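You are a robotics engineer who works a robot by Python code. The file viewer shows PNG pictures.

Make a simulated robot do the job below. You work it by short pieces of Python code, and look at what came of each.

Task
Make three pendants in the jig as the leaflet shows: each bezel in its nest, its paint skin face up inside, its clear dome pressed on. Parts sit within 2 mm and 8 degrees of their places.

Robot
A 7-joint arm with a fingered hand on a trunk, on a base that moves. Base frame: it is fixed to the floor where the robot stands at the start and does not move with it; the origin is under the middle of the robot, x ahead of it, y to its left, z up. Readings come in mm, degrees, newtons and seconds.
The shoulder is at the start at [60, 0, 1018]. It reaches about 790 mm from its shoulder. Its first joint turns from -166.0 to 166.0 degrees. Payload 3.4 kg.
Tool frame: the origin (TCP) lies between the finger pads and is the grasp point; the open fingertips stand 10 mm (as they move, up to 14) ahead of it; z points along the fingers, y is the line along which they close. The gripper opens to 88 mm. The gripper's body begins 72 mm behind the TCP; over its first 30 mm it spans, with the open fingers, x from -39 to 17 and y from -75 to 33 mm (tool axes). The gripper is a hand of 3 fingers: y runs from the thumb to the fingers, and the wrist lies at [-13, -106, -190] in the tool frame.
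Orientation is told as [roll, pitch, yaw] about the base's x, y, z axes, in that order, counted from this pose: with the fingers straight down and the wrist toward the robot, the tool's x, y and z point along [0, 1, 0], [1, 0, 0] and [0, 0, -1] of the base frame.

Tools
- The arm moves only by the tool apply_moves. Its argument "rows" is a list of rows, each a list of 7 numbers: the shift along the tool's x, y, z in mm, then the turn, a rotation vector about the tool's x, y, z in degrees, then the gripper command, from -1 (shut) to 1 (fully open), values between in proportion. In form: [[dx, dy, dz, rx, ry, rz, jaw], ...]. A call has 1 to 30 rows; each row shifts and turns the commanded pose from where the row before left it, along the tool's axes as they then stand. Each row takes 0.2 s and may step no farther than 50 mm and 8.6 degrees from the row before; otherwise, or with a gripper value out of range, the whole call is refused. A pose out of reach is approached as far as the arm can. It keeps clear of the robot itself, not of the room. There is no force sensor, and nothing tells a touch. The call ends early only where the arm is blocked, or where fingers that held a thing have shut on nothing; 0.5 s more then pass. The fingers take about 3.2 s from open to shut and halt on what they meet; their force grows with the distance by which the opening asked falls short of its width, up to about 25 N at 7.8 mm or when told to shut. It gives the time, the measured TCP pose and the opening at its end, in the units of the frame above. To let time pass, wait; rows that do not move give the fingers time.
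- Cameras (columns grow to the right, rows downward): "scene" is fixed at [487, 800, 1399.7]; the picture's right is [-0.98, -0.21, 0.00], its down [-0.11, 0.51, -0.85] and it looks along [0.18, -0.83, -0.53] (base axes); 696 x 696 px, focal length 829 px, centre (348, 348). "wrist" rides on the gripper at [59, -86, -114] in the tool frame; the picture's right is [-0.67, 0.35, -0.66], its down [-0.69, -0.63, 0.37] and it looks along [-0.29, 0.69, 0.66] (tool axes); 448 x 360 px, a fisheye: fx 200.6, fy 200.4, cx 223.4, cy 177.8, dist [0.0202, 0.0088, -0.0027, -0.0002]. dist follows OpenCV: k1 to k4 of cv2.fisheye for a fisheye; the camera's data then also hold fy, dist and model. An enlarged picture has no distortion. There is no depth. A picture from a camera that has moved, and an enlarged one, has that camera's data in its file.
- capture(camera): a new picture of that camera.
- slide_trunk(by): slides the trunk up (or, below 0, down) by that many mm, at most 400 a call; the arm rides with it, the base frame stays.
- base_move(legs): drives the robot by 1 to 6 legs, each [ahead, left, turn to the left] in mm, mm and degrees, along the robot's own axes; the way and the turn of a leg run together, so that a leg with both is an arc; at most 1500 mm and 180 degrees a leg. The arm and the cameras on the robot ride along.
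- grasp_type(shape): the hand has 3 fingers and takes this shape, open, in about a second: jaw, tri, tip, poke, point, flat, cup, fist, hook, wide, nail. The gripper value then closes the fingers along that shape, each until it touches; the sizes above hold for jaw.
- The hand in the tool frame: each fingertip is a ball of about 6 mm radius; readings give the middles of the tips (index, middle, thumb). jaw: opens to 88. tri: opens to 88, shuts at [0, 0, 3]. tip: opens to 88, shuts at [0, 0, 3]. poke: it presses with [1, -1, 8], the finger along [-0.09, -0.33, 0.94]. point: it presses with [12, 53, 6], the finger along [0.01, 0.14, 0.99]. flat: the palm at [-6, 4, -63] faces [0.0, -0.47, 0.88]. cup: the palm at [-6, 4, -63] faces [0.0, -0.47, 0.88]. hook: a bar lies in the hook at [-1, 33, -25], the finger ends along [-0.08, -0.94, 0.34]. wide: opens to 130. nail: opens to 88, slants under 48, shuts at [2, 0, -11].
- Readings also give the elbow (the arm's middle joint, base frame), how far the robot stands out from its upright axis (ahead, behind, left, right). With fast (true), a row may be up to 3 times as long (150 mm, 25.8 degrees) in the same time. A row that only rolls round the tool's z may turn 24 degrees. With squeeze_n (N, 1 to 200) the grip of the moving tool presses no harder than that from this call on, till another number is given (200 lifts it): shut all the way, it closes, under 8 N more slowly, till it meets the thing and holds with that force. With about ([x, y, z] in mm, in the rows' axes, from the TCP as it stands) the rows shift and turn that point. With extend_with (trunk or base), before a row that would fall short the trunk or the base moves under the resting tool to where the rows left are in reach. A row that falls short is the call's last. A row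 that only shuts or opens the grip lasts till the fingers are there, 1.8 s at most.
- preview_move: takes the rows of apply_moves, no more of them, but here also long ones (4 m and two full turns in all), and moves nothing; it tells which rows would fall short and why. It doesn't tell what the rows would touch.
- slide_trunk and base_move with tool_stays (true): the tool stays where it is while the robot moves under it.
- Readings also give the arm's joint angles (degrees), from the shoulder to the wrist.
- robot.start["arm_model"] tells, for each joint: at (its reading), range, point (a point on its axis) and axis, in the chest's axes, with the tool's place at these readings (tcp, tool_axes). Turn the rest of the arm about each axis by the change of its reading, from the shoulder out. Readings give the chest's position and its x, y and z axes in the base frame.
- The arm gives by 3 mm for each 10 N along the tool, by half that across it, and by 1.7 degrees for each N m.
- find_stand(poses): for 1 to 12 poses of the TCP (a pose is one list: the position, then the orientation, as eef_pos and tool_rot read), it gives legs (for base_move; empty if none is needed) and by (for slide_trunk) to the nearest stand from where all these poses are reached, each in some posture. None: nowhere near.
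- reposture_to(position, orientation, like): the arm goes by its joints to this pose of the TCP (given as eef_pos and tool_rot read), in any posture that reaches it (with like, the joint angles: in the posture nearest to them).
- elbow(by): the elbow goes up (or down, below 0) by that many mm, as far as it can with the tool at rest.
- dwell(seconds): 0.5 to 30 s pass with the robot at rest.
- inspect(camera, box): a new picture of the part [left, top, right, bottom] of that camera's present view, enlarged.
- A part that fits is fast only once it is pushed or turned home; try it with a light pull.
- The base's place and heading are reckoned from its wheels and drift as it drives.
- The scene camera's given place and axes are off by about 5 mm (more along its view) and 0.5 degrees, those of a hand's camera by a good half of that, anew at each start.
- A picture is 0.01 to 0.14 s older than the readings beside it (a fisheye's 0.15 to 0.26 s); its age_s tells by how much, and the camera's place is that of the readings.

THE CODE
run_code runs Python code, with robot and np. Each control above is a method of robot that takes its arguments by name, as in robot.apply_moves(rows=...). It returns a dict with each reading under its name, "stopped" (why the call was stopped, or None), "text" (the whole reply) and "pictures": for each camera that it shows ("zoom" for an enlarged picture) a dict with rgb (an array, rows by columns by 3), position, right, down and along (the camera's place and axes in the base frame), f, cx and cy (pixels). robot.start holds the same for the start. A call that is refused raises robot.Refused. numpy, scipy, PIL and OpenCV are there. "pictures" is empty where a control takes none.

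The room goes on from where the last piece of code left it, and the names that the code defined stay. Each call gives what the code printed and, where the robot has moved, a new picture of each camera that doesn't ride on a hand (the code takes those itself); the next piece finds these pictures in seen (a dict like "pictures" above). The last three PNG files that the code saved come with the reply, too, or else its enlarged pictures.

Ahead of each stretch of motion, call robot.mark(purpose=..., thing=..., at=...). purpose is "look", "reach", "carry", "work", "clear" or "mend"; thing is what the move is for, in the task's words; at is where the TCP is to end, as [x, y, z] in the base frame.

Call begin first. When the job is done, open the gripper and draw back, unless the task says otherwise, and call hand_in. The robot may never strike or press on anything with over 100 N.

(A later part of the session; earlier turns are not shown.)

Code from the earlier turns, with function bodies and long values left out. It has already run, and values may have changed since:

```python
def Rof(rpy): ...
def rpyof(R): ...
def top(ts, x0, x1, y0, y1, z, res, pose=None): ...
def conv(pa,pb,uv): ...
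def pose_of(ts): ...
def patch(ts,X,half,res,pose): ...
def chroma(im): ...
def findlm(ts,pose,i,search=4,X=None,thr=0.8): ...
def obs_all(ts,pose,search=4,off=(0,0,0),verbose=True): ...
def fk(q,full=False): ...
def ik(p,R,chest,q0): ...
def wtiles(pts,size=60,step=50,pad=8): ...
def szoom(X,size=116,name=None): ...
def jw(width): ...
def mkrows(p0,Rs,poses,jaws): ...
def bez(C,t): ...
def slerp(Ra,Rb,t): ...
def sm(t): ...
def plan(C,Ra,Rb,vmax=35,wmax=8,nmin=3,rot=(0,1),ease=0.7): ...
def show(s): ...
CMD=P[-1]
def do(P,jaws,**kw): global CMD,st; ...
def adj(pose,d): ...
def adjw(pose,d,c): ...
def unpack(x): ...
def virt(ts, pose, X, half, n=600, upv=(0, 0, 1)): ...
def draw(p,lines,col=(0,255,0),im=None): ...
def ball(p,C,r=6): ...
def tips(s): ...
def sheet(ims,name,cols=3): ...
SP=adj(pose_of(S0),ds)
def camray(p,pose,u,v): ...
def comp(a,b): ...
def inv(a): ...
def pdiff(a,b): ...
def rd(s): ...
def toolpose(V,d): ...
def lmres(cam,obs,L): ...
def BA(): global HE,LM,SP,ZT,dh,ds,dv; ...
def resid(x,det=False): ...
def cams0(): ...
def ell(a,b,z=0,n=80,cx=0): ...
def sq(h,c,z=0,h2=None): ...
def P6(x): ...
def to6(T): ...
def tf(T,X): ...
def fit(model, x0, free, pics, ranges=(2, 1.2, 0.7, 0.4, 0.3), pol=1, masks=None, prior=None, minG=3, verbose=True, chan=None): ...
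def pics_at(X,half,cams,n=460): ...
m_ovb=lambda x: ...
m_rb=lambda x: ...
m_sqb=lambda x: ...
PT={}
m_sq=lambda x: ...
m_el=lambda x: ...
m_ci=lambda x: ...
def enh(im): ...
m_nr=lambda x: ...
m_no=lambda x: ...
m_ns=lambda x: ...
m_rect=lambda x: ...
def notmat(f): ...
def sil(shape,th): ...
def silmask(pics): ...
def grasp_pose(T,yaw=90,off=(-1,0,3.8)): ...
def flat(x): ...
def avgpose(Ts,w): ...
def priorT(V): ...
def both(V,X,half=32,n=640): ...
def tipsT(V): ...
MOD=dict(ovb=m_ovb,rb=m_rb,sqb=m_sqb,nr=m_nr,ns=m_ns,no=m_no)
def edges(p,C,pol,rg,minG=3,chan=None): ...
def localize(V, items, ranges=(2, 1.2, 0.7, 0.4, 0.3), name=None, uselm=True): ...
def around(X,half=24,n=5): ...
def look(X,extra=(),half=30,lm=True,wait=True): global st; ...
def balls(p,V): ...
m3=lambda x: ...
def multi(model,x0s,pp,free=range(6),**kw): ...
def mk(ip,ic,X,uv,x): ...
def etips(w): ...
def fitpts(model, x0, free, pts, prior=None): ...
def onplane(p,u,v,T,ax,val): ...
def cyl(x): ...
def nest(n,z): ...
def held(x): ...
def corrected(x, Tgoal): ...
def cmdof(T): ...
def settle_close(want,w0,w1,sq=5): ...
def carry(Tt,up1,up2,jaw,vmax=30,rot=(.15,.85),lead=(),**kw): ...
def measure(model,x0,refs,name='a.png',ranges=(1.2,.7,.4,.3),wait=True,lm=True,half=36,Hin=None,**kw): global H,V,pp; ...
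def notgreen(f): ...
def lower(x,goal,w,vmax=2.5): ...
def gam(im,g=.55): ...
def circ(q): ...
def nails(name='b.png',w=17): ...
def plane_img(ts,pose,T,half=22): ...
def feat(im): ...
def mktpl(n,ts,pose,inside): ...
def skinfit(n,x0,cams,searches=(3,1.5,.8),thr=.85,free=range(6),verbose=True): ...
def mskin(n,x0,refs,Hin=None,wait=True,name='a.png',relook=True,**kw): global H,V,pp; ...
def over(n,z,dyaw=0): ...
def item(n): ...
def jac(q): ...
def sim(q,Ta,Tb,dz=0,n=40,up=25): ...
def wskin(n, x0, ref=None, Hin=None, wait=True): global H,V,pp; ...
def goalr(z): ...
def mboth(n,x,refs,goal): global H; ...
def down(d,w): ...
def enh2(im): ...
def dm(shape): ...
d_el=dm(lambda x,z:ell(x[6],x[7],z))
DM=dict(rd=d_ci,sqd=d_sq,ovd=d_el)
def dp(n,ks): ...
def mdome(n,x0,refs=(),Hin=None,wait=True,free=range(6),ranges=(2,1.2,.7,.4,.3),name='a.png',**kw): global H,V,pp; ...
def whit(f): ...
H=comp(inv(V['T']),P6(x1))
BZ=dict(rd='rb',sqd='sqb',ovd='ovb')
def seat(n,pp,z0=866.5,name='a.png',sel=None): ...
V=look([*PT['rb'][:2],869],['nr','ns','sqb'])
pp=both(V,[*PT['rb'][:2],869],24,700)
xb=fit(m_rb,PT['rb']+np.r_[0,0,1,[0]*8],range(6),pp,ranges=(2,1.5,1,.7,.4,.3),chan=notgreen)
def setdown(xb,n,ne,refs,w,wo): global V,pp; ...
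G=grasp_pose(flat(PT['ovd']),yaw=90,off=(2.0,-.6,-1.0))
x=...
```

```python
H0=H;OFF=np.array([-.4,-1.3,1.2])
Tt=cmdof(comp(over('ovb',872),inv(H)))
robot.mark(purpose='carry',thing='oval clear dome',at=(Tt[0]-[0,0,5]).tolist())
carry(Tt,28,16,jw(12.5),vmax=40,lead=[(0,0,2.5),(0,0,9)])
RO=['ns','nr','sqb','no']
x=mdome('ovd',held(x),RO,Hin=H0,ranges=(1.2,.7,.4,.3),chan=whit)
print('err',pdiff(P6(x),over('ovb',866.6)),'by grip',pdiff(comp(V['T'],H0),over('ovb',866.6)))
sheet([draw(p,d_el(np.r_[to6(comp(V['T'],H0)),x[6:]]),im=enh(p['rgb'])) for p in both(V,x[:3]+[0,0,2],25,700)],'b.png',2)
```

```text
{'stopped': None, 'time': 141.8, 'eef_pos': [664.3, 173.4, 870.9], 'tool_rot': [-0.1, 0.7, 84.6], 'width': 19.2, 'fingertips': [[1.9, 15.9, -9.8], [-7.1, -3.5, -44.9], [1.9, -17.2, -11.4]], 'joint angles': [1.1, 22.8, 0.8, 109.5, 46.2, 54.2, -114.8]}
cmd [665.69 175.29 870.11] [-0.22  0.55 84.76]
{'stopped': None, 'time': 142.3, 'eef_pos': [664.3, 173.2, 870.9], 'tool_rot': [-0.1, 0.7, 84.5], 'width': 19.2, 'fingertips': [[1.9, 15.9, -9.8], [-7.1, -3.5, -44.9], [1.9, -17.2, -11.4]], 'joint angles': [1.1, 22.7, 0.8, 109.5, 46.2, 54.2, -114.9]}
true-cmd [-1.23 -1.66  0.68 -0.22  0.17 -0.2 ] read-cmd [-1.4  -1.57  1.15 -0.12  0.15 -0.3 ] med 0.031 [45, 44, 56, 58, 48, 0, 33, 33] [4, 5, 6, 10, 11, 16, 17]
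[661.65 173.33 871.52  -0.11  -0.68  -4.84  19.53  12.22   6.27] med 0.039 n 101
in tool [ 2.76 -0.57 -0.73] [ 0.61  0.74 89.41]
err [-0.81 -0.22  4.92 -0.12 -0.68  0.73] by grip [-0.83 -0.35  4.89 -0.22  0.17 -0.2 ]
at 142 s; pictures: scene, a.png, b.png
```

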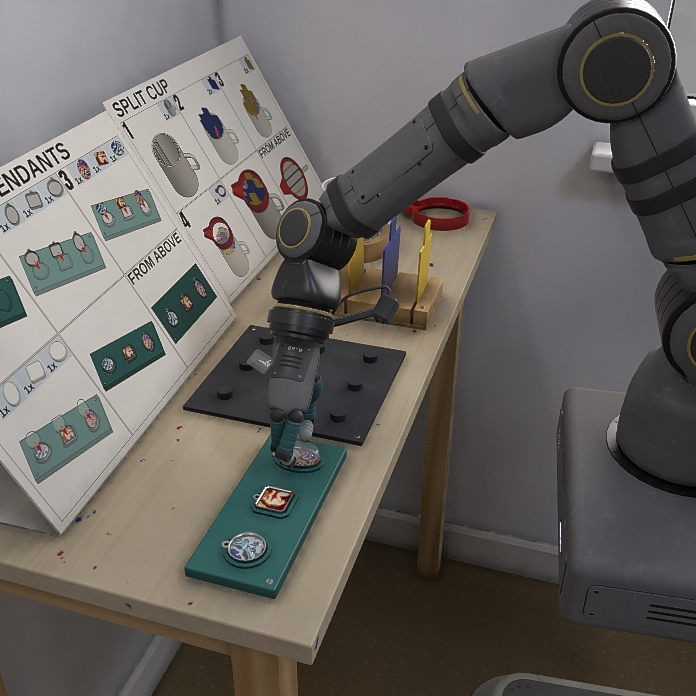

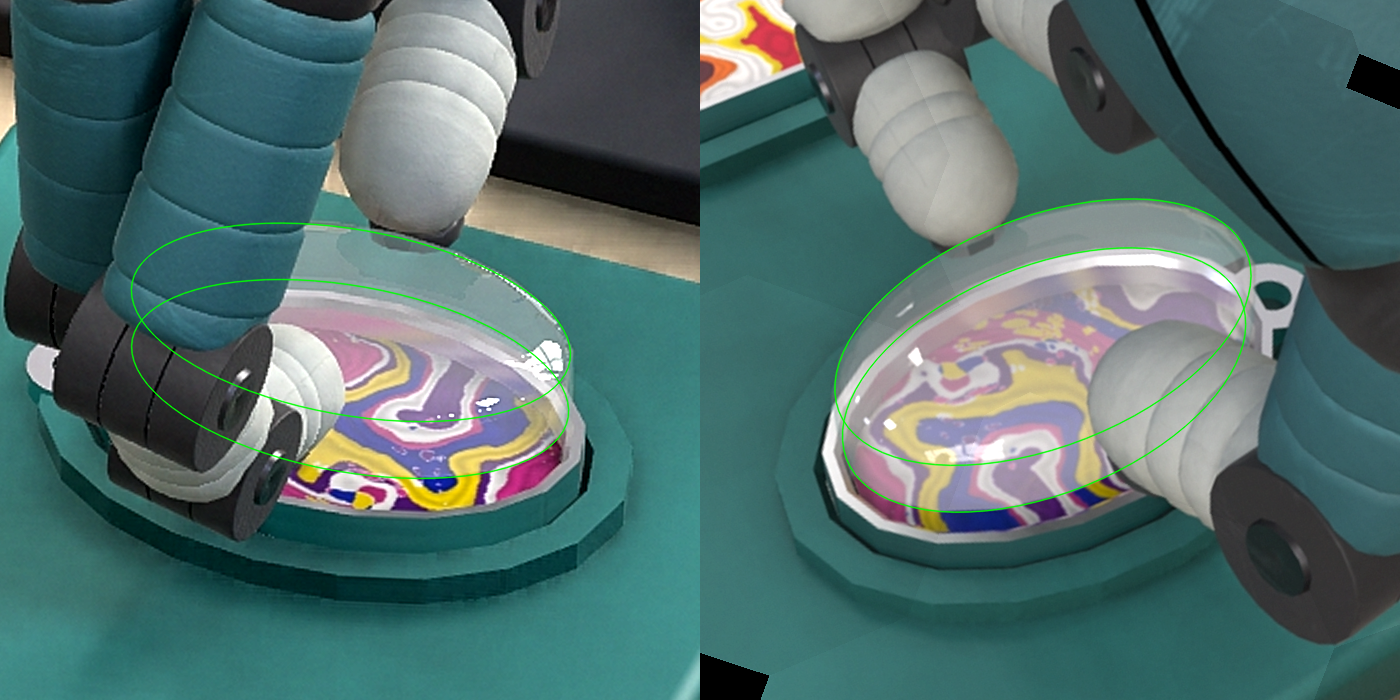

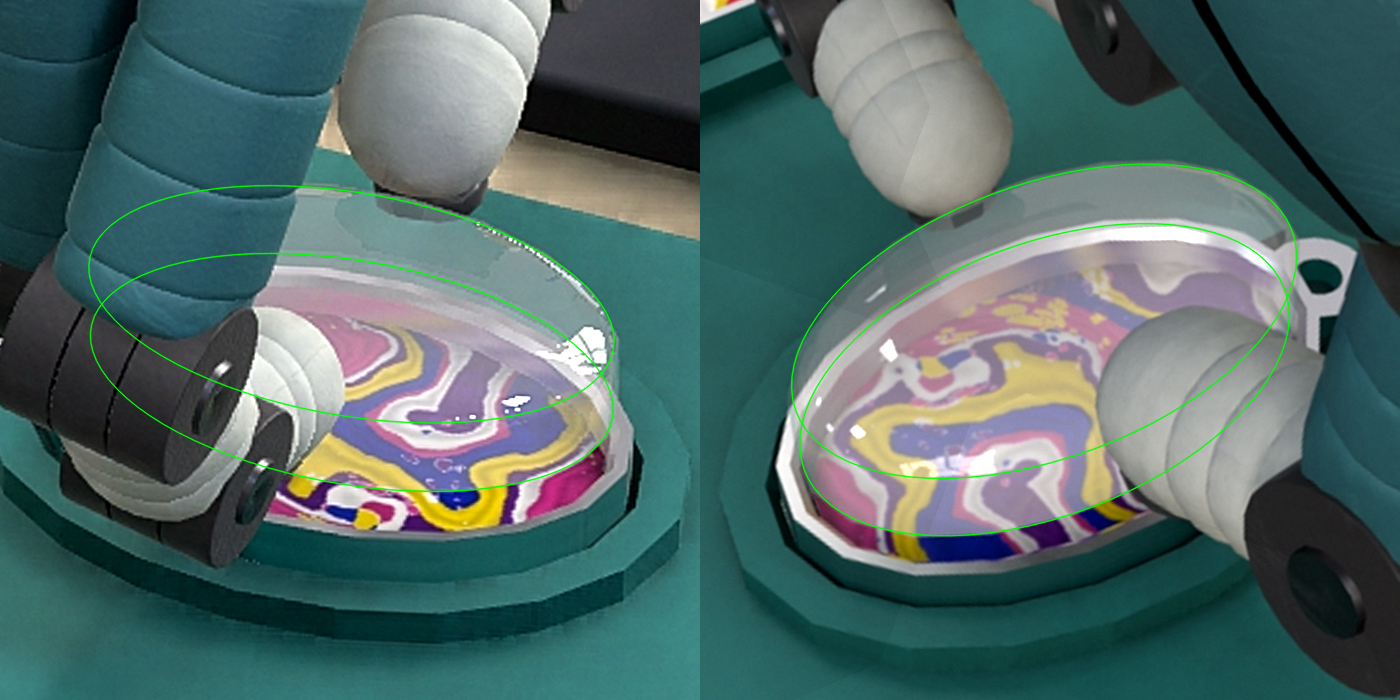

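```python
print(CMD[0], rpyof(CMD[1]), OFF)
print(x, pdiff(P6(x),over('ovb',866.6)))
```

```text
[665.69 175.29 870.11] [-0.22  0.55 84.76] [-0.4 -1.3  1.2]
[661.65 173.33 871.52  -0.11  -0.68  -4.84  19.53  12.22   6.27] [-0.81 -0.22  4.92 -0.12 -0.68  0.73]
at 142 s; pictures: none, as the robot has not moved
```

```python
down([.75,.25,-5.0],12.5)
x=mdome('ovd',held(x),RO,Hin=H,chan=whit,name='b.png');print(x,pdiff(P6(x),over('ovb',866.6)))
pp=both(V,[*PT['ovb'][:2],869],24,700);xb,zs=seat('ovd',pp);print(pdiff(P6(xb),nest('no',868.85)))
```

```text
{'stopped': None, 'time': 143.0, 'eef_pos': [666.0, 175.2, 866.5], 'tool_rot': [-0.1, 0.7, 84.6], 'width': 19.3, 'fingertips': [[1.9, 15.9, -9.8], [-7.1, -3.5, -44.9], [1.9, -17.2, -11.4]], 'joint angles': [1.2, 23.5, 0.9, 109.3, 46.4, 53.7, -115.3]}
cmd [666.44 175.54 865.11] [-0.22  0.55 84.76]
{'stopped': None, 'time': 143.5, 'eef_pos': [666.1, 175.2, 866.4], 'tool_rot': [-0.1, 0.7, 84.5], 'width': 19.3, 'fingertips': [[1.9, 15.9, -9.8], [-7.1, -3.5, -44.9], [1.9, -17.2, -11.4]], 'joint angles': [1.2, 23.6, 0.9, 109.3, 46.4, 53.7, -115.3]}
true-cmd [-0.74 -1.37  1.44 -0.25  0.16 -0.2 ] read-cmd [-0.24 -0.66  0.74 -0.12  0.15 -0.28] med 0.032 [46, 34, 56, 58, 50, 0, 33, 34] [4, 5, 6, 7, 11, 16, 17]
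[662.67 173.82 867.48  -0.98  -0.88  -6.13  19.53  12.22   6.27] med 0.052 n 103
in tool [ 2.98 -0.65 -0.93] [ 0.88 -0.09 90.69]
[662.67 173.82 867.48  -0.98  -0.88  -6.13  19.53  12.22   6.27] [ 0.21  0.27  0.88 -0.98 -0.88 -0.55]
[662.44 173.63 868.89   0.03  -0.11  -5.67  21.86  14.39  24.79   4.26  -3.18] med 0.042 n 108
dome bottom z by each camera [867.5 867.9] over seat [1.44 1.84]
[-0.41 -0.14  0.04  0.03 -0.11  0.25]
at 143 s; pictures: scene, b.png, a.png
```

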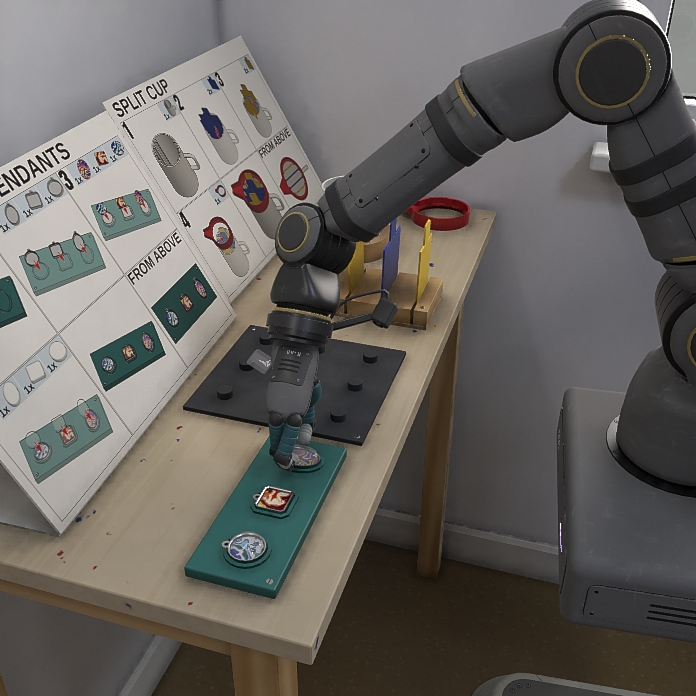

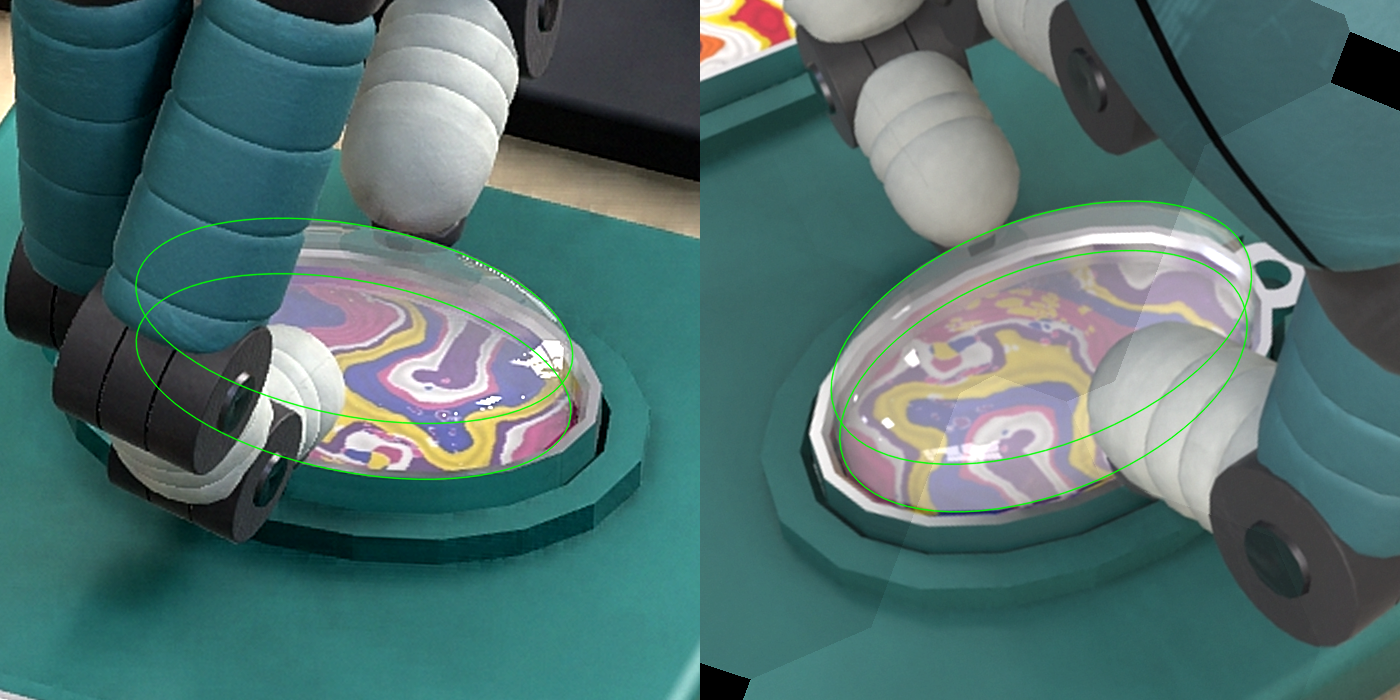

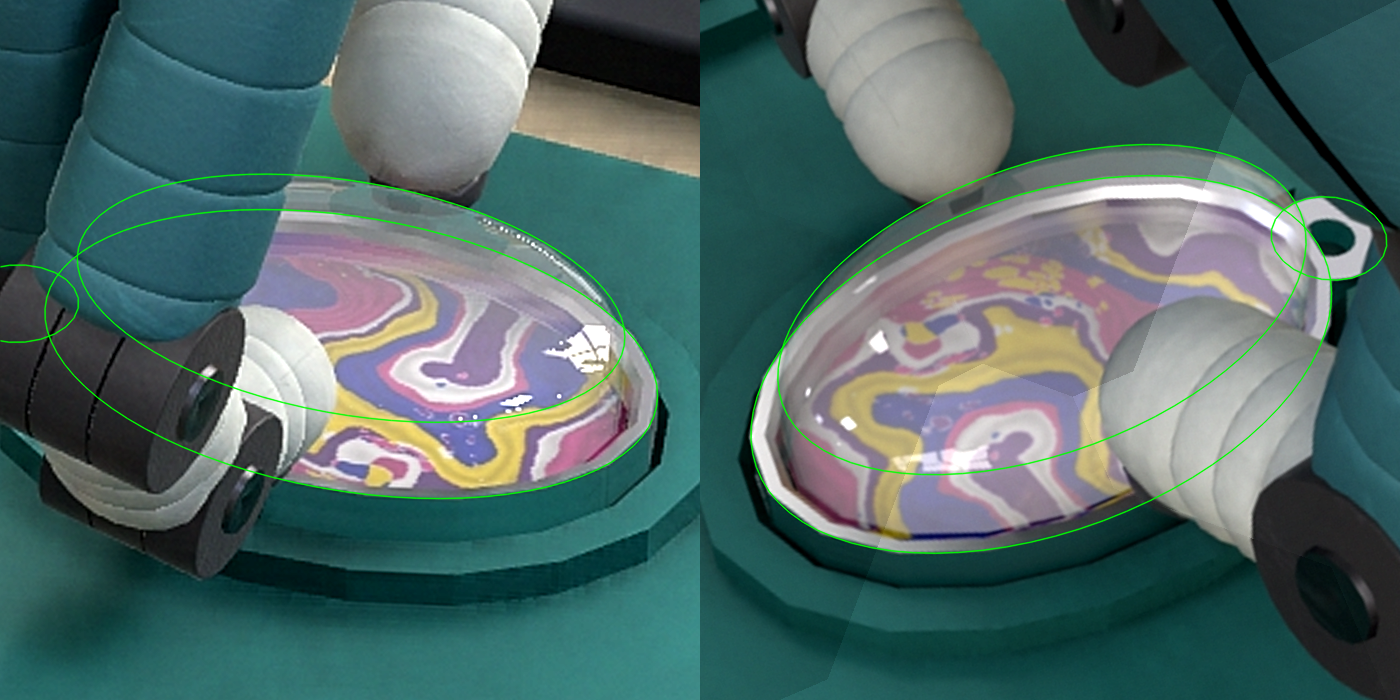

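```python
robot.mark(purpose='work',thing='oval clear dome',at=(CMD[0]+[0,0,-6.5]).tolist())
c0=CMD
do([(c0[0]+[0,0,-2.2],c0[1]),(c0[0]+[0,0,-4.5],c0[1]),(c0[0]+[0,0,-6.5],c0[1])],jw(12.5),squeeze_n=10)
V=look([*PT['ovb'][:2],869],RO);localize(V,[item(k) for k in RO])
pp=both(V,[*PT['ovb'][:2],869],24,700);xb,zs=seat('ovd',pp);print(pdiff(P6(xb),nest('no',868.85)))
```

```text
{'stopped': None, 'time': 144.2, 'eef_pos': [667.1, 174.1, 864.5], 'tool_rot': [-0.4, 0.7, 84.4], 'width': 20.0, 'fingertips': [[1.2, 15.3, -10.5], [-6.7, -2.9, -47.9], [2.0, -17.3, -12.0]], 'joint angles': [1.3, 23.8, 1.0, 109.4, 46.7, 53.3, -115.7]}
cmd [666.44 175.54 858.61] [-0.22  0.55 84.76]
true-cmd [-0.51 -1.65  6.28 -0.2  -0.04 -0.27] read-cmd [ 0.53 -1.61  6.03 -0.11 -0.05 -0.37] med 0.032 [45, 33, 56, 56, 48, 0, 34, 36] [5, 11, 16, 17]
[662.56 173.62 868.83   0.18   0.02  -5.29  21.86  14.39  24.79   4.26  -3.18] med 0.03 n 104
dome bottom z by each camera [866.75 866.65] over seat [0.75 0.65]
[-0.29 -0.14 -0.02  0.18  0.02  0.63]
at 145 s; pictures: scene, a.png
```

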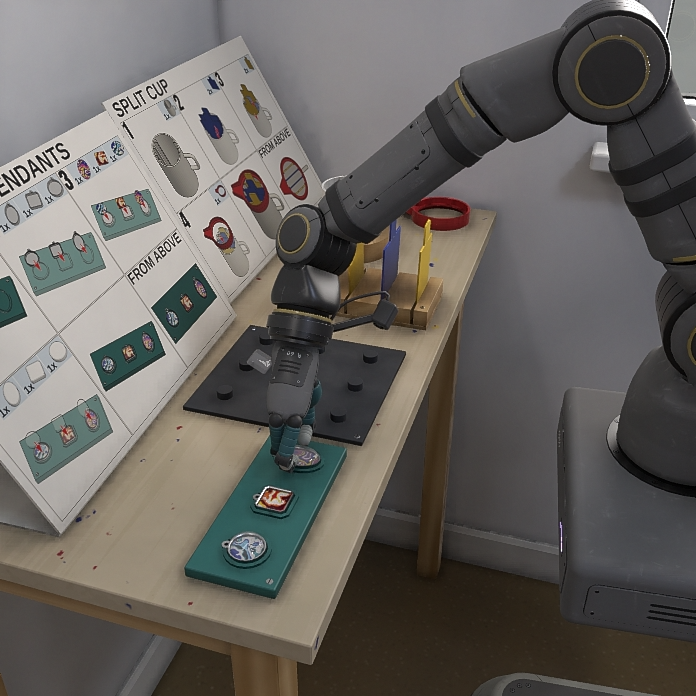

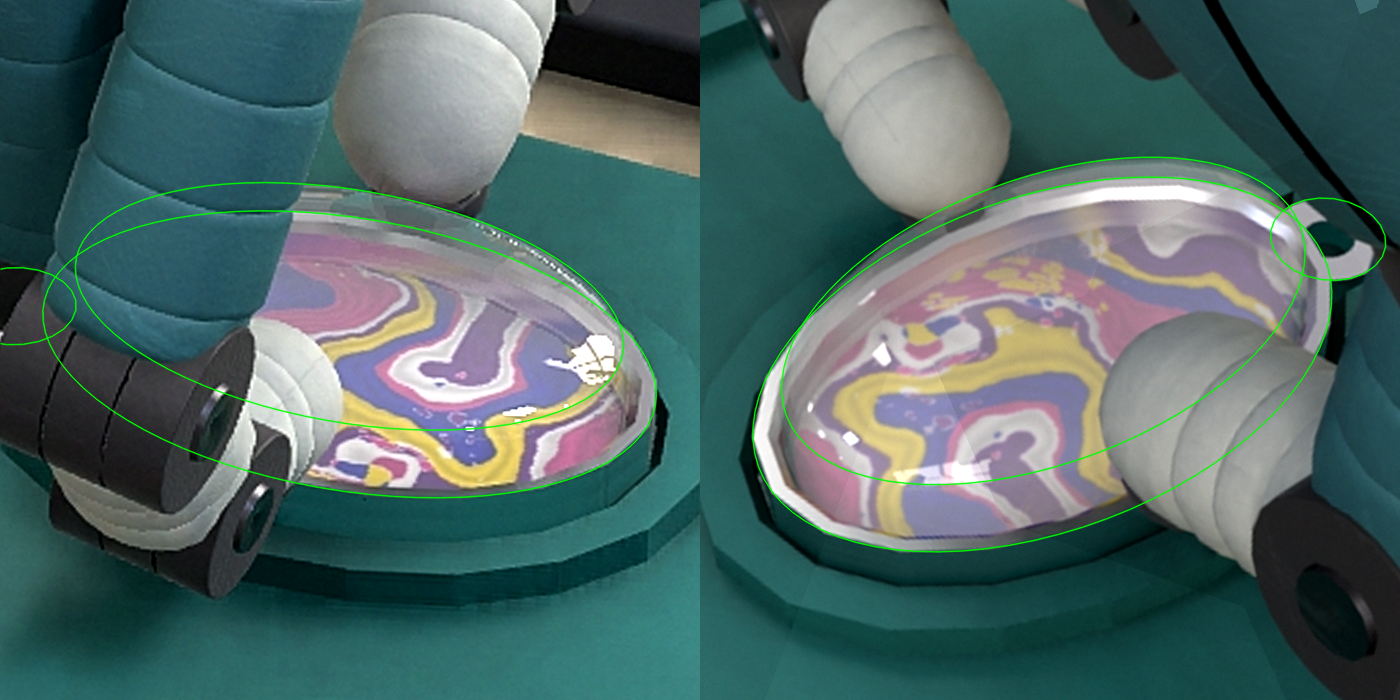

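```python
robot.mark(purpose='work',thing='oval clear dome',at=[*CMD[0][:2].tolist(),866.3])
do([(np.r_[c0[0][:2],862.5],c0[1]),(np.r_[c0[0][:2],865.0],c0[1]),(np.r_[c0[0][:2],866.3],c0[1])],jw(12.5),squeeze_n=6)
V=look([*PT['ovb'][:2],869],RO);localize(V,[item(k) for k in RO])
pp=both(V,[*PT['ovb'][:2],869],24,700)
xb=fit(MOD['ovb'],PT['ovb']+np.r_[0,0,1.2,[0]*8],range(6),pp,ranges=(2,1.5,1,.7,.4,.3),chan=notgreen);print(pdiff(P6(xb),nest('no',868.85)))
sheet([draw(p,MOD['ovb'](xb),im=enh(p['rgb'])) for p in pp],'a.png',2)
```

```text
{'stopped': None, 'time': 145.6, 'eef_pos': [665.6, 174.1, 866.1], 'tool_rot': [-0.2, 0.7, 84.9], 'width': 19.0, 'fingertips': [[2.1, 15.0, -9.6], [-7.2, -1.6, -49.3], [2.0, -17.1, -10.6]], 'joint angles': [1.4, 23.6, 1.1, 109.2, 46.3, 53.9, -115.6]}
cmd [666.44 175.54 866.3 ] [-0.22  0.55 84.76]
true-cmd [-0.66 -1.81  0.49 -0.22  0.01  0.24] read-cmd [ 0.3  -1.39  0.35 -0.12  0.02  0.1 ] med 0.031 [45, 34, 56, 57, 51, 0, 26, 47] [4, 5, 6, 11, 16, 17]
[663.12 173.36 869.99  -1.12  -0.55  -4.93  21.86  14.39  24.79   4.26  -3.18] med 0.038 n 105
[ 0.28 -0.41  1.14 -1.12 -0.54  0.99]
at 146 s; pictures: scene, a.png
```

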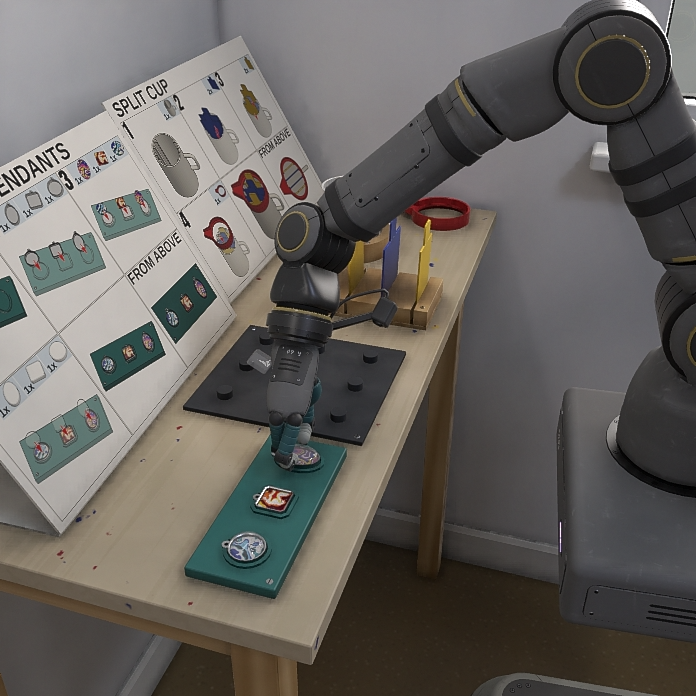

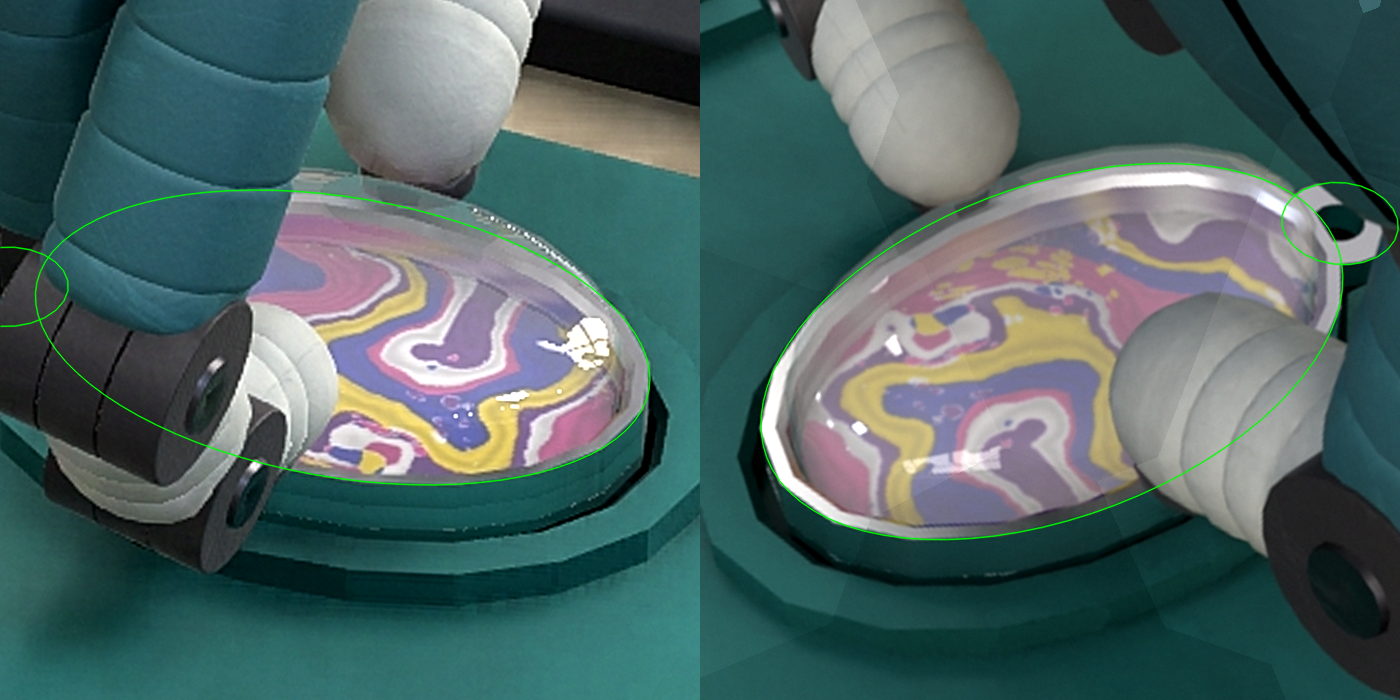

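```python
setdown(xb,'ovd','no',RO,12.5,28.5)
```

```text
{'stopped': None, 'time': 147.2, 'eef_pos': [664.7, 174.4, 865.5], 'tool_rot': [-0.2, 0.7, 84.9], 'width': 18.8, 'fingertips': [[2.1, 15.0, -9.6], [-7.2, -1.6, -49.3], [1.3, -17.5, -10.9]], 'joint angles': [1.3, 23.7, 1.1, 109.3, 46.4, 53.7, -115.7]}
cmd [666.19 175.91 864.66] [-0.22  0.55 84.76]
true-cmd [-0.53 -1.77  1.27 -0.21  0.    0.23] read-cmd [-0.39 -0.65  0.83 -0.1   0.01  0.17] med 0.034 [45, 35, 57, 57, 50, 0, 36, 47] [4, 5, 6, 10, 11, 16, 17]
[663.08 173.78 869.12  -0.73  -0.22  -4.72  21.86  14.39  24.79   4.26  -3.18] med 0.045 n 103
dome bottom z by each camera [867.  866.9] over seat [0.71 0.61]
err [ 0.23  0.01  0.27 -0.73 -0.21  1.2 ]
{'stopped': None, 'time': 149.0, 'eef_pos': [665.5, 174.6, 865.4], 'tool_rot': [-0.2, 0.7, 84.9], 'width': 27.3, 'fingertips': [[0.5, 19.9, -10.0], [-7.5, -2.4, -40.2], [1.1, -21.1, -10.7]], 'joint angles': [1.3, 23.8, 1.2, 109.3, 46.5, 53.5, -115.8]}
cmd [666.19 175.91 864.66] [-0.22  0.55 84.76]
true-cmd [-0.75 -1.22 -0.11 -0.24  0.04  0.25] read-cmd [-0.43 -0.78 -0.18 -0.14  0.09  0.11] med 0.028 [45, 37, 57, 58, 45, 2, 44, 46] [4, 5, 6, 7, 10, 11, 16, 17]
[662.91 173.94 869.75   2.32  -2.3   -3.67  21.86  14.39  24.79   4.26  -3.18] med 0.061 n 95
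dome bottom z by each camera [866.8 866.7] over seat [-0.12 -0.22]
err [ 0.06  0.17  0.9   2.28 -2.35  2.2 ]
at 149 s; pictures: scene, a.png
```

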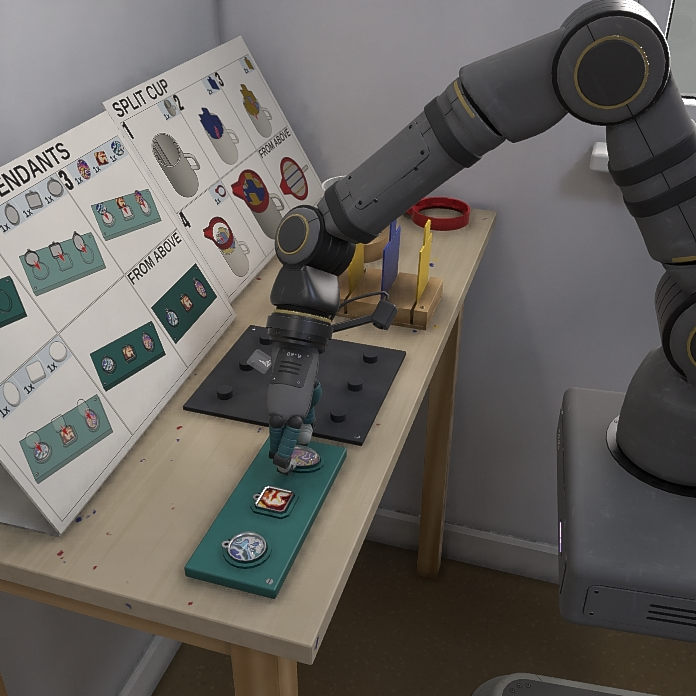

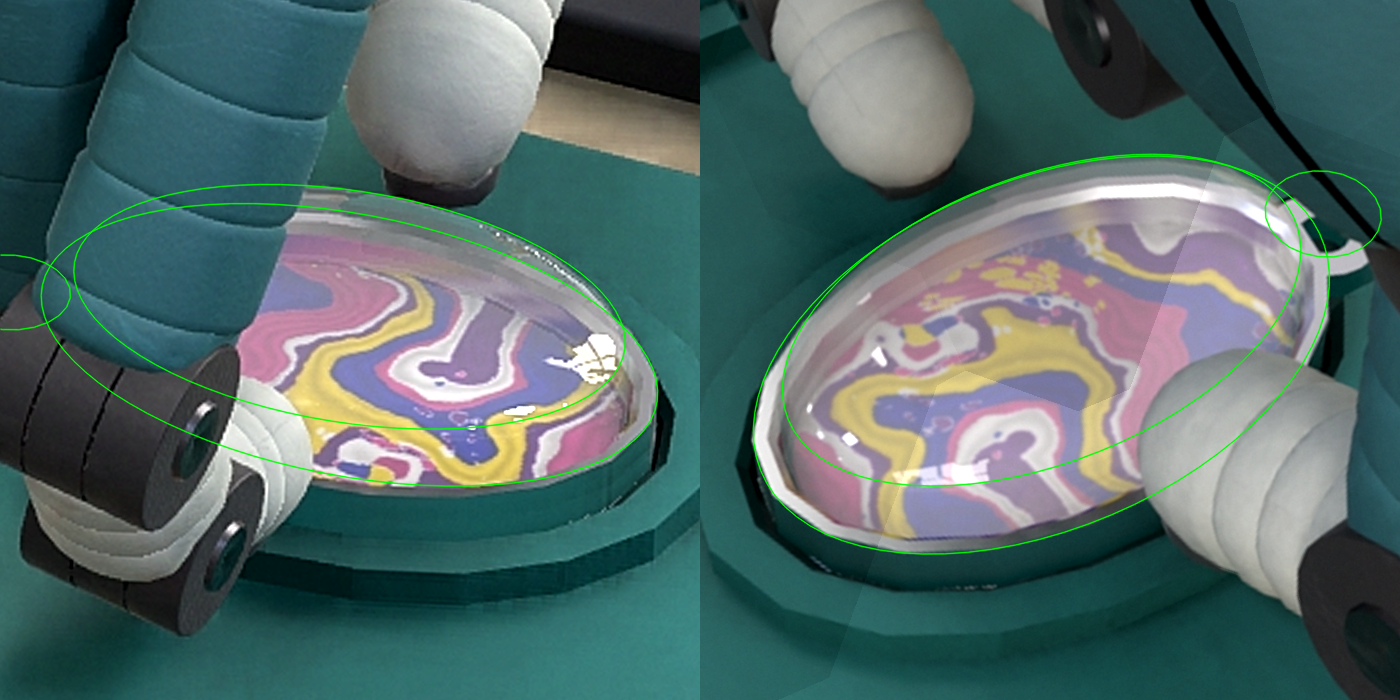

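```python
PT['ovb'][:6]=[662.9,173.8,868.85,0,0,-5]
xb=fit(MOD['ovb'],PT['ovb'],range(6),[dict((k,v) for k,v in p.items() if k!='g') for p in pp],ranges=(.7,.5,.4,.3),chan=notgreen);print(pdiff(P6(xb),nest('no',868.85)));PT['ovb']=xb
sheet([draw(p,MOD['ovb'](xb),im=enh(p['rgb'])) for p in pp],'a.png',2)
print({k:np.round(v,2).tolist() for k,v in PT.items()})
p=szoom(PT['sqd'][:3]);
sheet([draw(p,DM['sqd'](PT['sqd']),im=enh(p['rgb']))],'b.png',1)
```

```text
[662.91 173.91 868.88   0.18   0.03  -4.33  21.86  14.39  24.79   4.26  -3.18] med 0.045 n 102
[0.06 0.14 0.03 0.18 0.02 1.59]
{'ovb': [662.91, 173.91, 868.88, 0.18, 0.03, -4.33, 21.86, 14.39, 24.79, 4.26, -3.18], 'rb': [676.2, 303.19, 868.94, -0.13, -0.13, -5.02, 16.85, 17.0, 19.78, 4.27, -3.17], 'sqb': [669.6, 238.76, 868.9, 0.02, -0.08, -6.17, 14.99, 3.16, 17.87, 4.26, -3.17], 'sqs': [708.55, 80.71, 867.56, 0.0, 0.0, 14.04, 13.22, 2.14, 1.2], 'ovs': [702.13, 19.15, 867.56, 0.0, 0.0, 34.28, 20.01, 12.45, 1.2], 'rs': [694.19, -31.69, 866.34, -31.55, -1.51, 0.0, 14.97, 0.0, 1.2], 'nr': [676.19, 302.92, 866.07, 0.0, 0.0, -5.9, 21.37, 0.0, 3.33], 'ns': [669.54, 238.33, 866.07, 0.0, 0.0, -5.96, 19.42, 5.78, 3.28], 'no': [662.85, 173.77, 866.09, 0.0, 0.0, -5.92, 26.41, 18.9, 3.34], 'mat': [701.9, 19.17, 856.74, 0.0, 0.0, -5.9, 105.04, 94.78], 'sqs_in': [669.51, 238.76, 866.05, -0.08, -0.17, -5.91, 13.22, 2.14, 1.2], 'rs_in': [676.29, 303.51, 866.08, 0.05, 0.2, 0.76, 14.97, 0.0, 1.2], 'ovs_in': [662.62, 173.27, 866.02, -0.02, -0.14, -4.93, 20.01, 12.45, 1.2], 'rd': [775.98, 73.71, 866.38, 0.0, 0.0, -5.7, 14.67, 0.0, 6.37], 'sqd': [754.19, 8.86, 863.35, -4.73, -26.07, -9.36, 12.85, 1.97, 6.19], 'ovd': [768.18, -53.52, 866.35, 0.0, 0.0, -46.7, 19.53, 12.22, 6.27]}
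at 149 s; pictures: a.png, b.png
```

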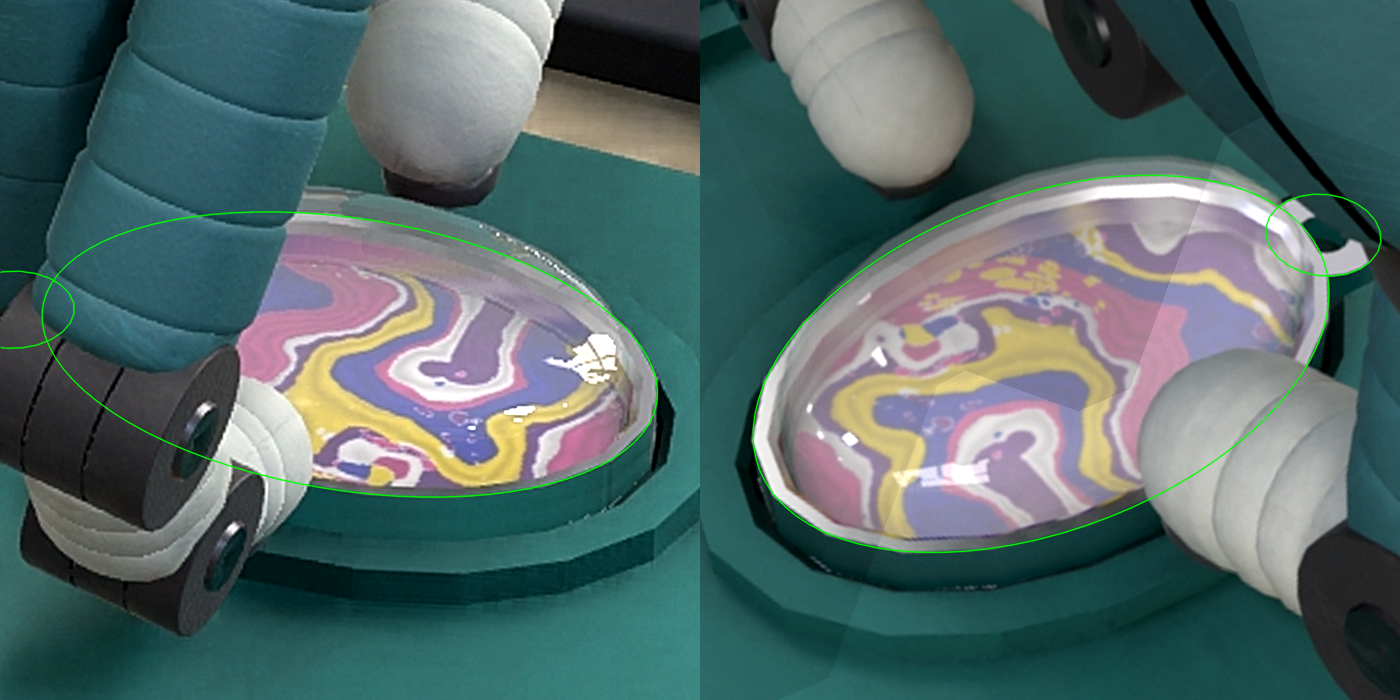

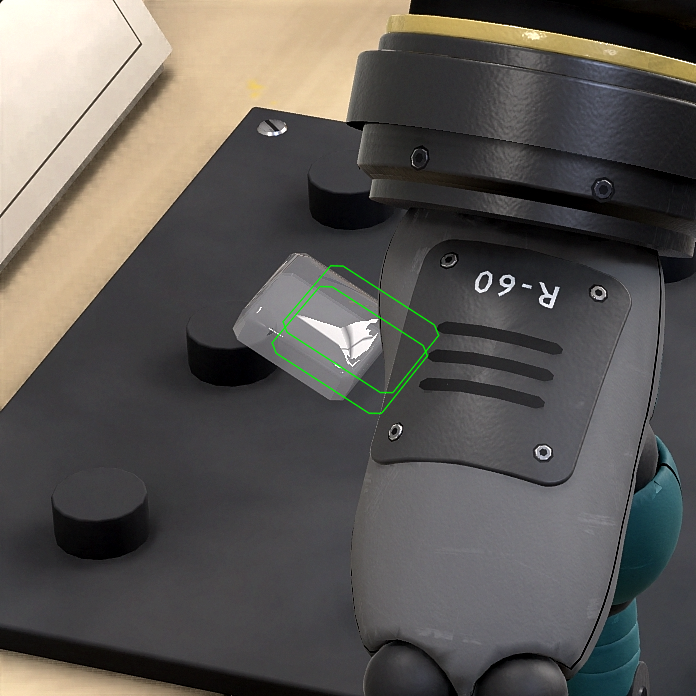

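```python
q=virt([p],SP,PT['sqd'][:3],30,700)
sheet([draw(q,DM['sqd'](PT['sqd']),im=enh(q['rgb']))],'b.png',1)
OFF=np.array([0.3,-1.5,0.5])
G=grasp_pose(P6(PT['sqd']),yaw=90,off=(2,-.6,-1.0));print(to6(G),rpyof(G[1]))
Tt=cmdof((G[0]-G[1][:,2]*13,G[1]));print(Tt[0])
n_=-G[1][:,2]
pre=[(CMD[0]+[0,0,4],CMD[1]),(CMD[0]+[0,0,13],CMD[1])]
P=pre+plan([pre[-1][0],CMD[0]+[0,0,45],CMD[0]+[10,-30,60],Tt[0]+n_*45+[0,20,0],Tt[0]+n_*30,Tt[0]],CMD[1],Tt[1],vmax=30,rot=(.1,.8),ease=.35)
for a in P: print(np.round(a[0],1),rpyof(a[1]))
print(robot.preview_move(rows=mkrows(CMD[0],CMD[1],P+[cmdof(G)],[jw(29)]*(len(P)+1)))['text'])
```

```text
[ 756.49    9.13  863.34  175.27   26.07 -170.64] [-26.46   0.58  81.6 ]
[750.48  11.59 874.48]
[666.2 175.9 868.7] [-0.22  0.55 84.76]
[666.2 175.9 877.7] [-0.22  0.55 84.76]
[666.6 174.7 886.8] [-0.22  0.55 84.76]
[668.6 169.6 895.9] [-1.51  0.58 84.6 ]
[673.2 158.8 903.9] [-4.62  0.65 84.23]
[680.7 141.4 909.6] [-8.    0.71 83.83]
[691.1 118.3 912.6] [-11.56   0.74  83.4 ]
[703.2  92.  912.5] [-15.22   0.74  82.95]
[715.5  66.1 909.8] [-18.87   0.72  82.51]
[726.4  44.  904.7] [-22.44   0.67  82.08]
[735.2  27.7 898. ] [-25.82   0.6   81.68]
[741.7  17.8 890.3] [-26.46   0.58  81.6 ]
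[746.6  13.1 882.2] [-26.46   0.58  81.6 ]
[750.5  11.6 874.5] [-26.46   0.58  81.6 ]
every row is in reach
fingertips at the last pose, as now bent (base frame): [[753.0, 30.0, 871.0], [744.0, 9.0, 903.0], [747.0, -10.0, 872.0]]
at 149 s; pictures: scene, b.png
```

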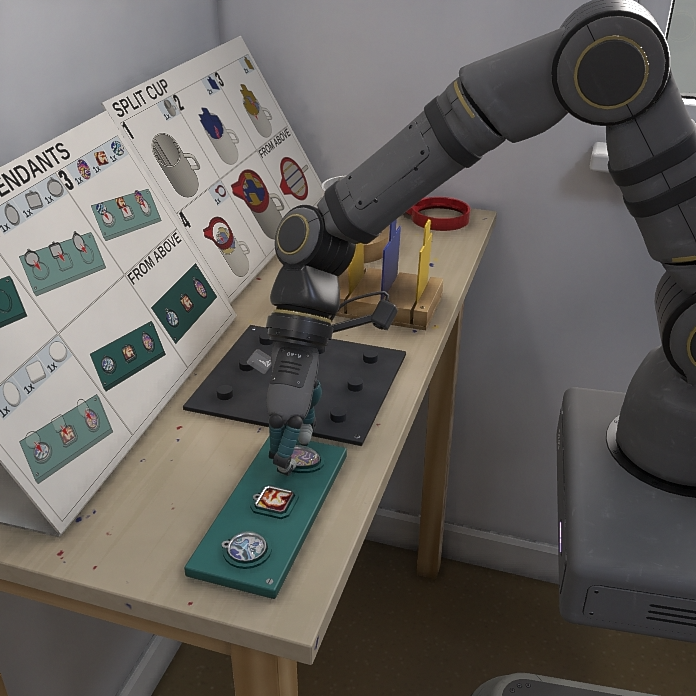

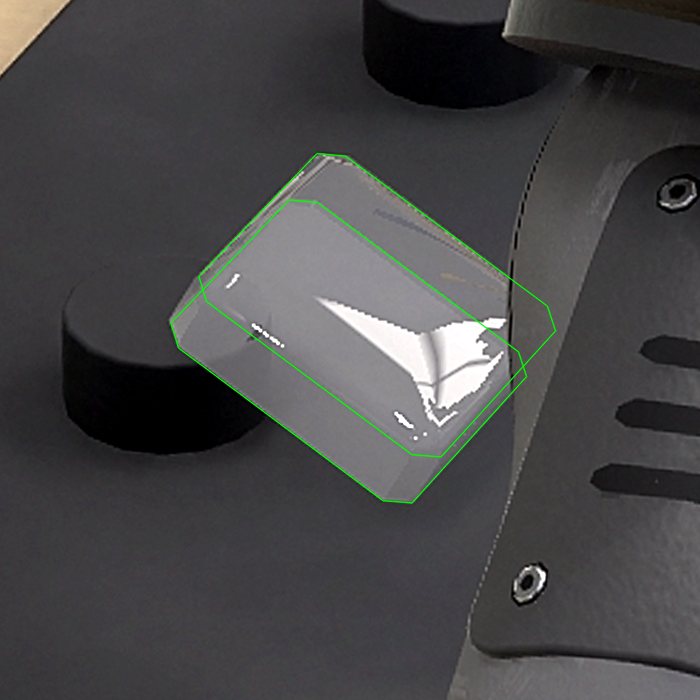

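```python
robot.mark(purpose='reach',thing='square clear dome',at=cmdof(G)[0].tolist())
do(P,jw(28.5),squeeze_n=3.5)
x=mdome('sqd',PT['sqd'])
print(pdiff(P6(x),P6(PT['sqd'])))
```

```text
{'stopped': None, 'time': 152.3, 'eef_pos': [750.6, 12.1, 871.5], 'tool_rot': [-26.2, 0.5, 81.7], 'width': 27.3, 'fingertips': [[0.5, 19.9, -10.0], [-6.9, -3.7, -39.9], [1.1, -21.1, -10.7]], 'joint angles': [18.1, 28.9, -4.8, 102.4, 60.6, 52.5, -153.3]}
cmd [750.48  11.59 874.48] [-26.46   0.58  81.6 ]
{'stopped': None, 'time': 152.8, 'eef_pos': [750.7, 12.2, 871.6], 'tool_rot': [-26.4, 0.6, 81.6], 'width': 27.3, 'fingertips': [[0.5, 19.9, -10.0], [-6.9, -3.7, -39.9], [1.1, -21.1, -10.7]], 'joint angles': [18.0, 28.9, -4.8, 102.5, 60.6, 52.4, -153.3]}
true-cmd [ 0.54 -1.39 -0.48 -0.01  0.21  0.1 ] read-cmd [ 0.37  0.06 -1.28  0.07  0.16 -0.  ] med 0.032 [] [0, 1, 2, 3, 4, 5, 6, 8, 15, 19, 20]
[754.16   8.8  863.26  -4.64 -26.29  -9.3   12.85   1.97   6.19] med 0.023 n 123
in tool [ 1.78 -0.82 11.1 ] [ 0.41  0.11 90.1 ]
[-0.03 -0.06 -0.09  0.07 -0.21  0.07]
at 153 s; pictures: scene, a.png
```

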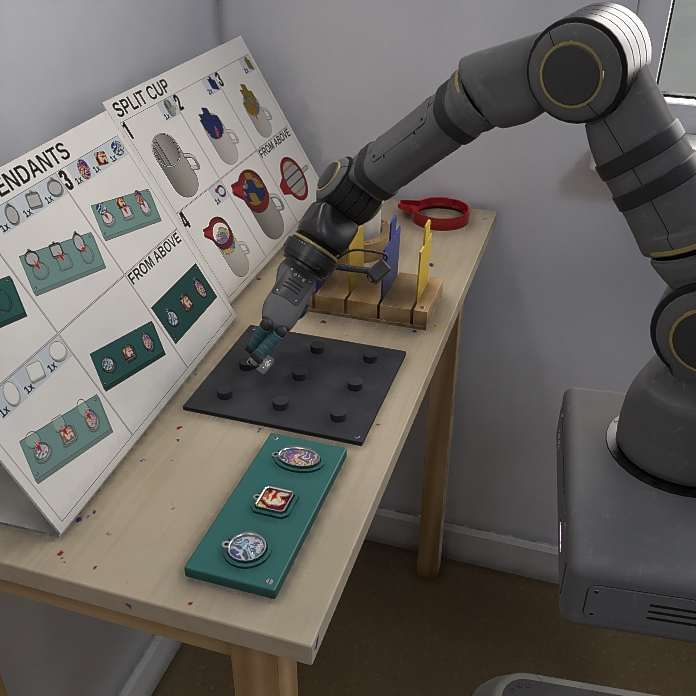

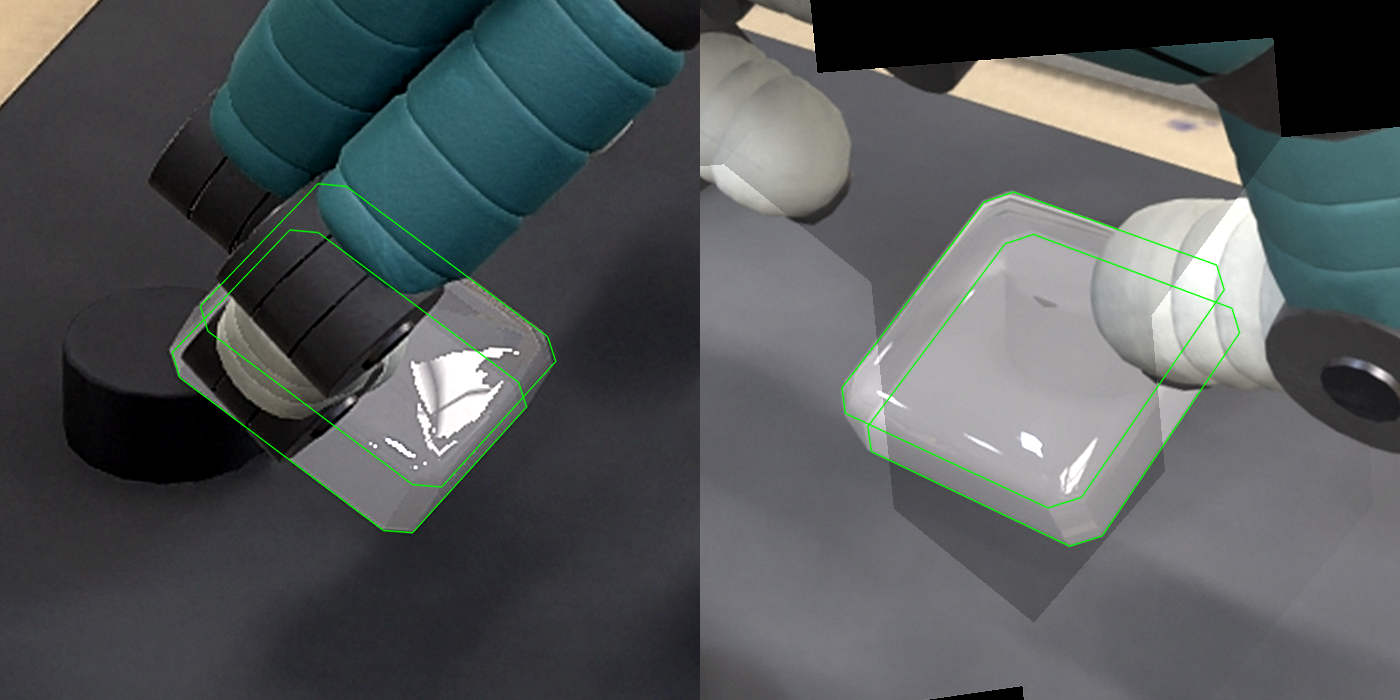

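```python
PT['sqd']=x
d=V['T'][1]@(H[0]-[2.1,-.5,-1.0])
do([(CMD[0]+d*s,CMD[1]) for s in (.35,.72,.92,1)],jw(28.5))
x=mdome('sqd',PT['sqd'],free=range(3))
print(pdiff(P6(x),P6(PT['sqd'])),comp(inv(V['T']),P6(PT['sqd']))[0])
```

```text
{'stopped': None, 'time': 154.0, 'eef_pos': [755.0, 11.1, 862.2], 'tool_rot': [-26.4, 0.6, 81.6], 'width': 27.3, 'fingertips': [[0.5, 19.9, -10.0], [-6.9, -3.7, -39.9], [1.1, -21.1, -10.7]], 'joint angles': [18.3, 31.1, -4.4, 101.2, 61.3, 51.8, -154.2]}
cmd [755.99  10.34 863.77] [-26.46   0.58  81.6 ]
{'stopped': None, 'time': 154.5, 'eef_pos': [754.9, 11.1, 862.0], 'tool_rot': [-26.4, 0.6, 81.6], 'width': 27.3, 'fingertips': [[0.5, 19.9, -10.0], [-6.9, -3.7, -39.9], [1.1, -21.1, -10.7]], 'joint angles': [18.3, 31.2, -4.4, 101.2, 61.3, 51.8, -154.3]}
true-cmd [ 0.02 -1.43 -0.31 -0.01  0.22  0.1 ] read-cmd [-0.31 -0.44 -1.23 -0.03  0.13  0.04] med 0.027 [] [0, 1, 2, 3, 4, 5, 8, 19, 20]
[754.14   8.8  863.33  -4.64 -26.29  -9.3   12.85   1.97   6.19] med 0.048 n 109
in tool [ 1.7  -0.38 -0.7 ] [ 0.41  0.11 90.09]
[-0.02  0.01  0.07  0.    0.    0.  ] [ 1.72 -0.38 -0.63]
at 154 s; pictures: scene, a.png
```

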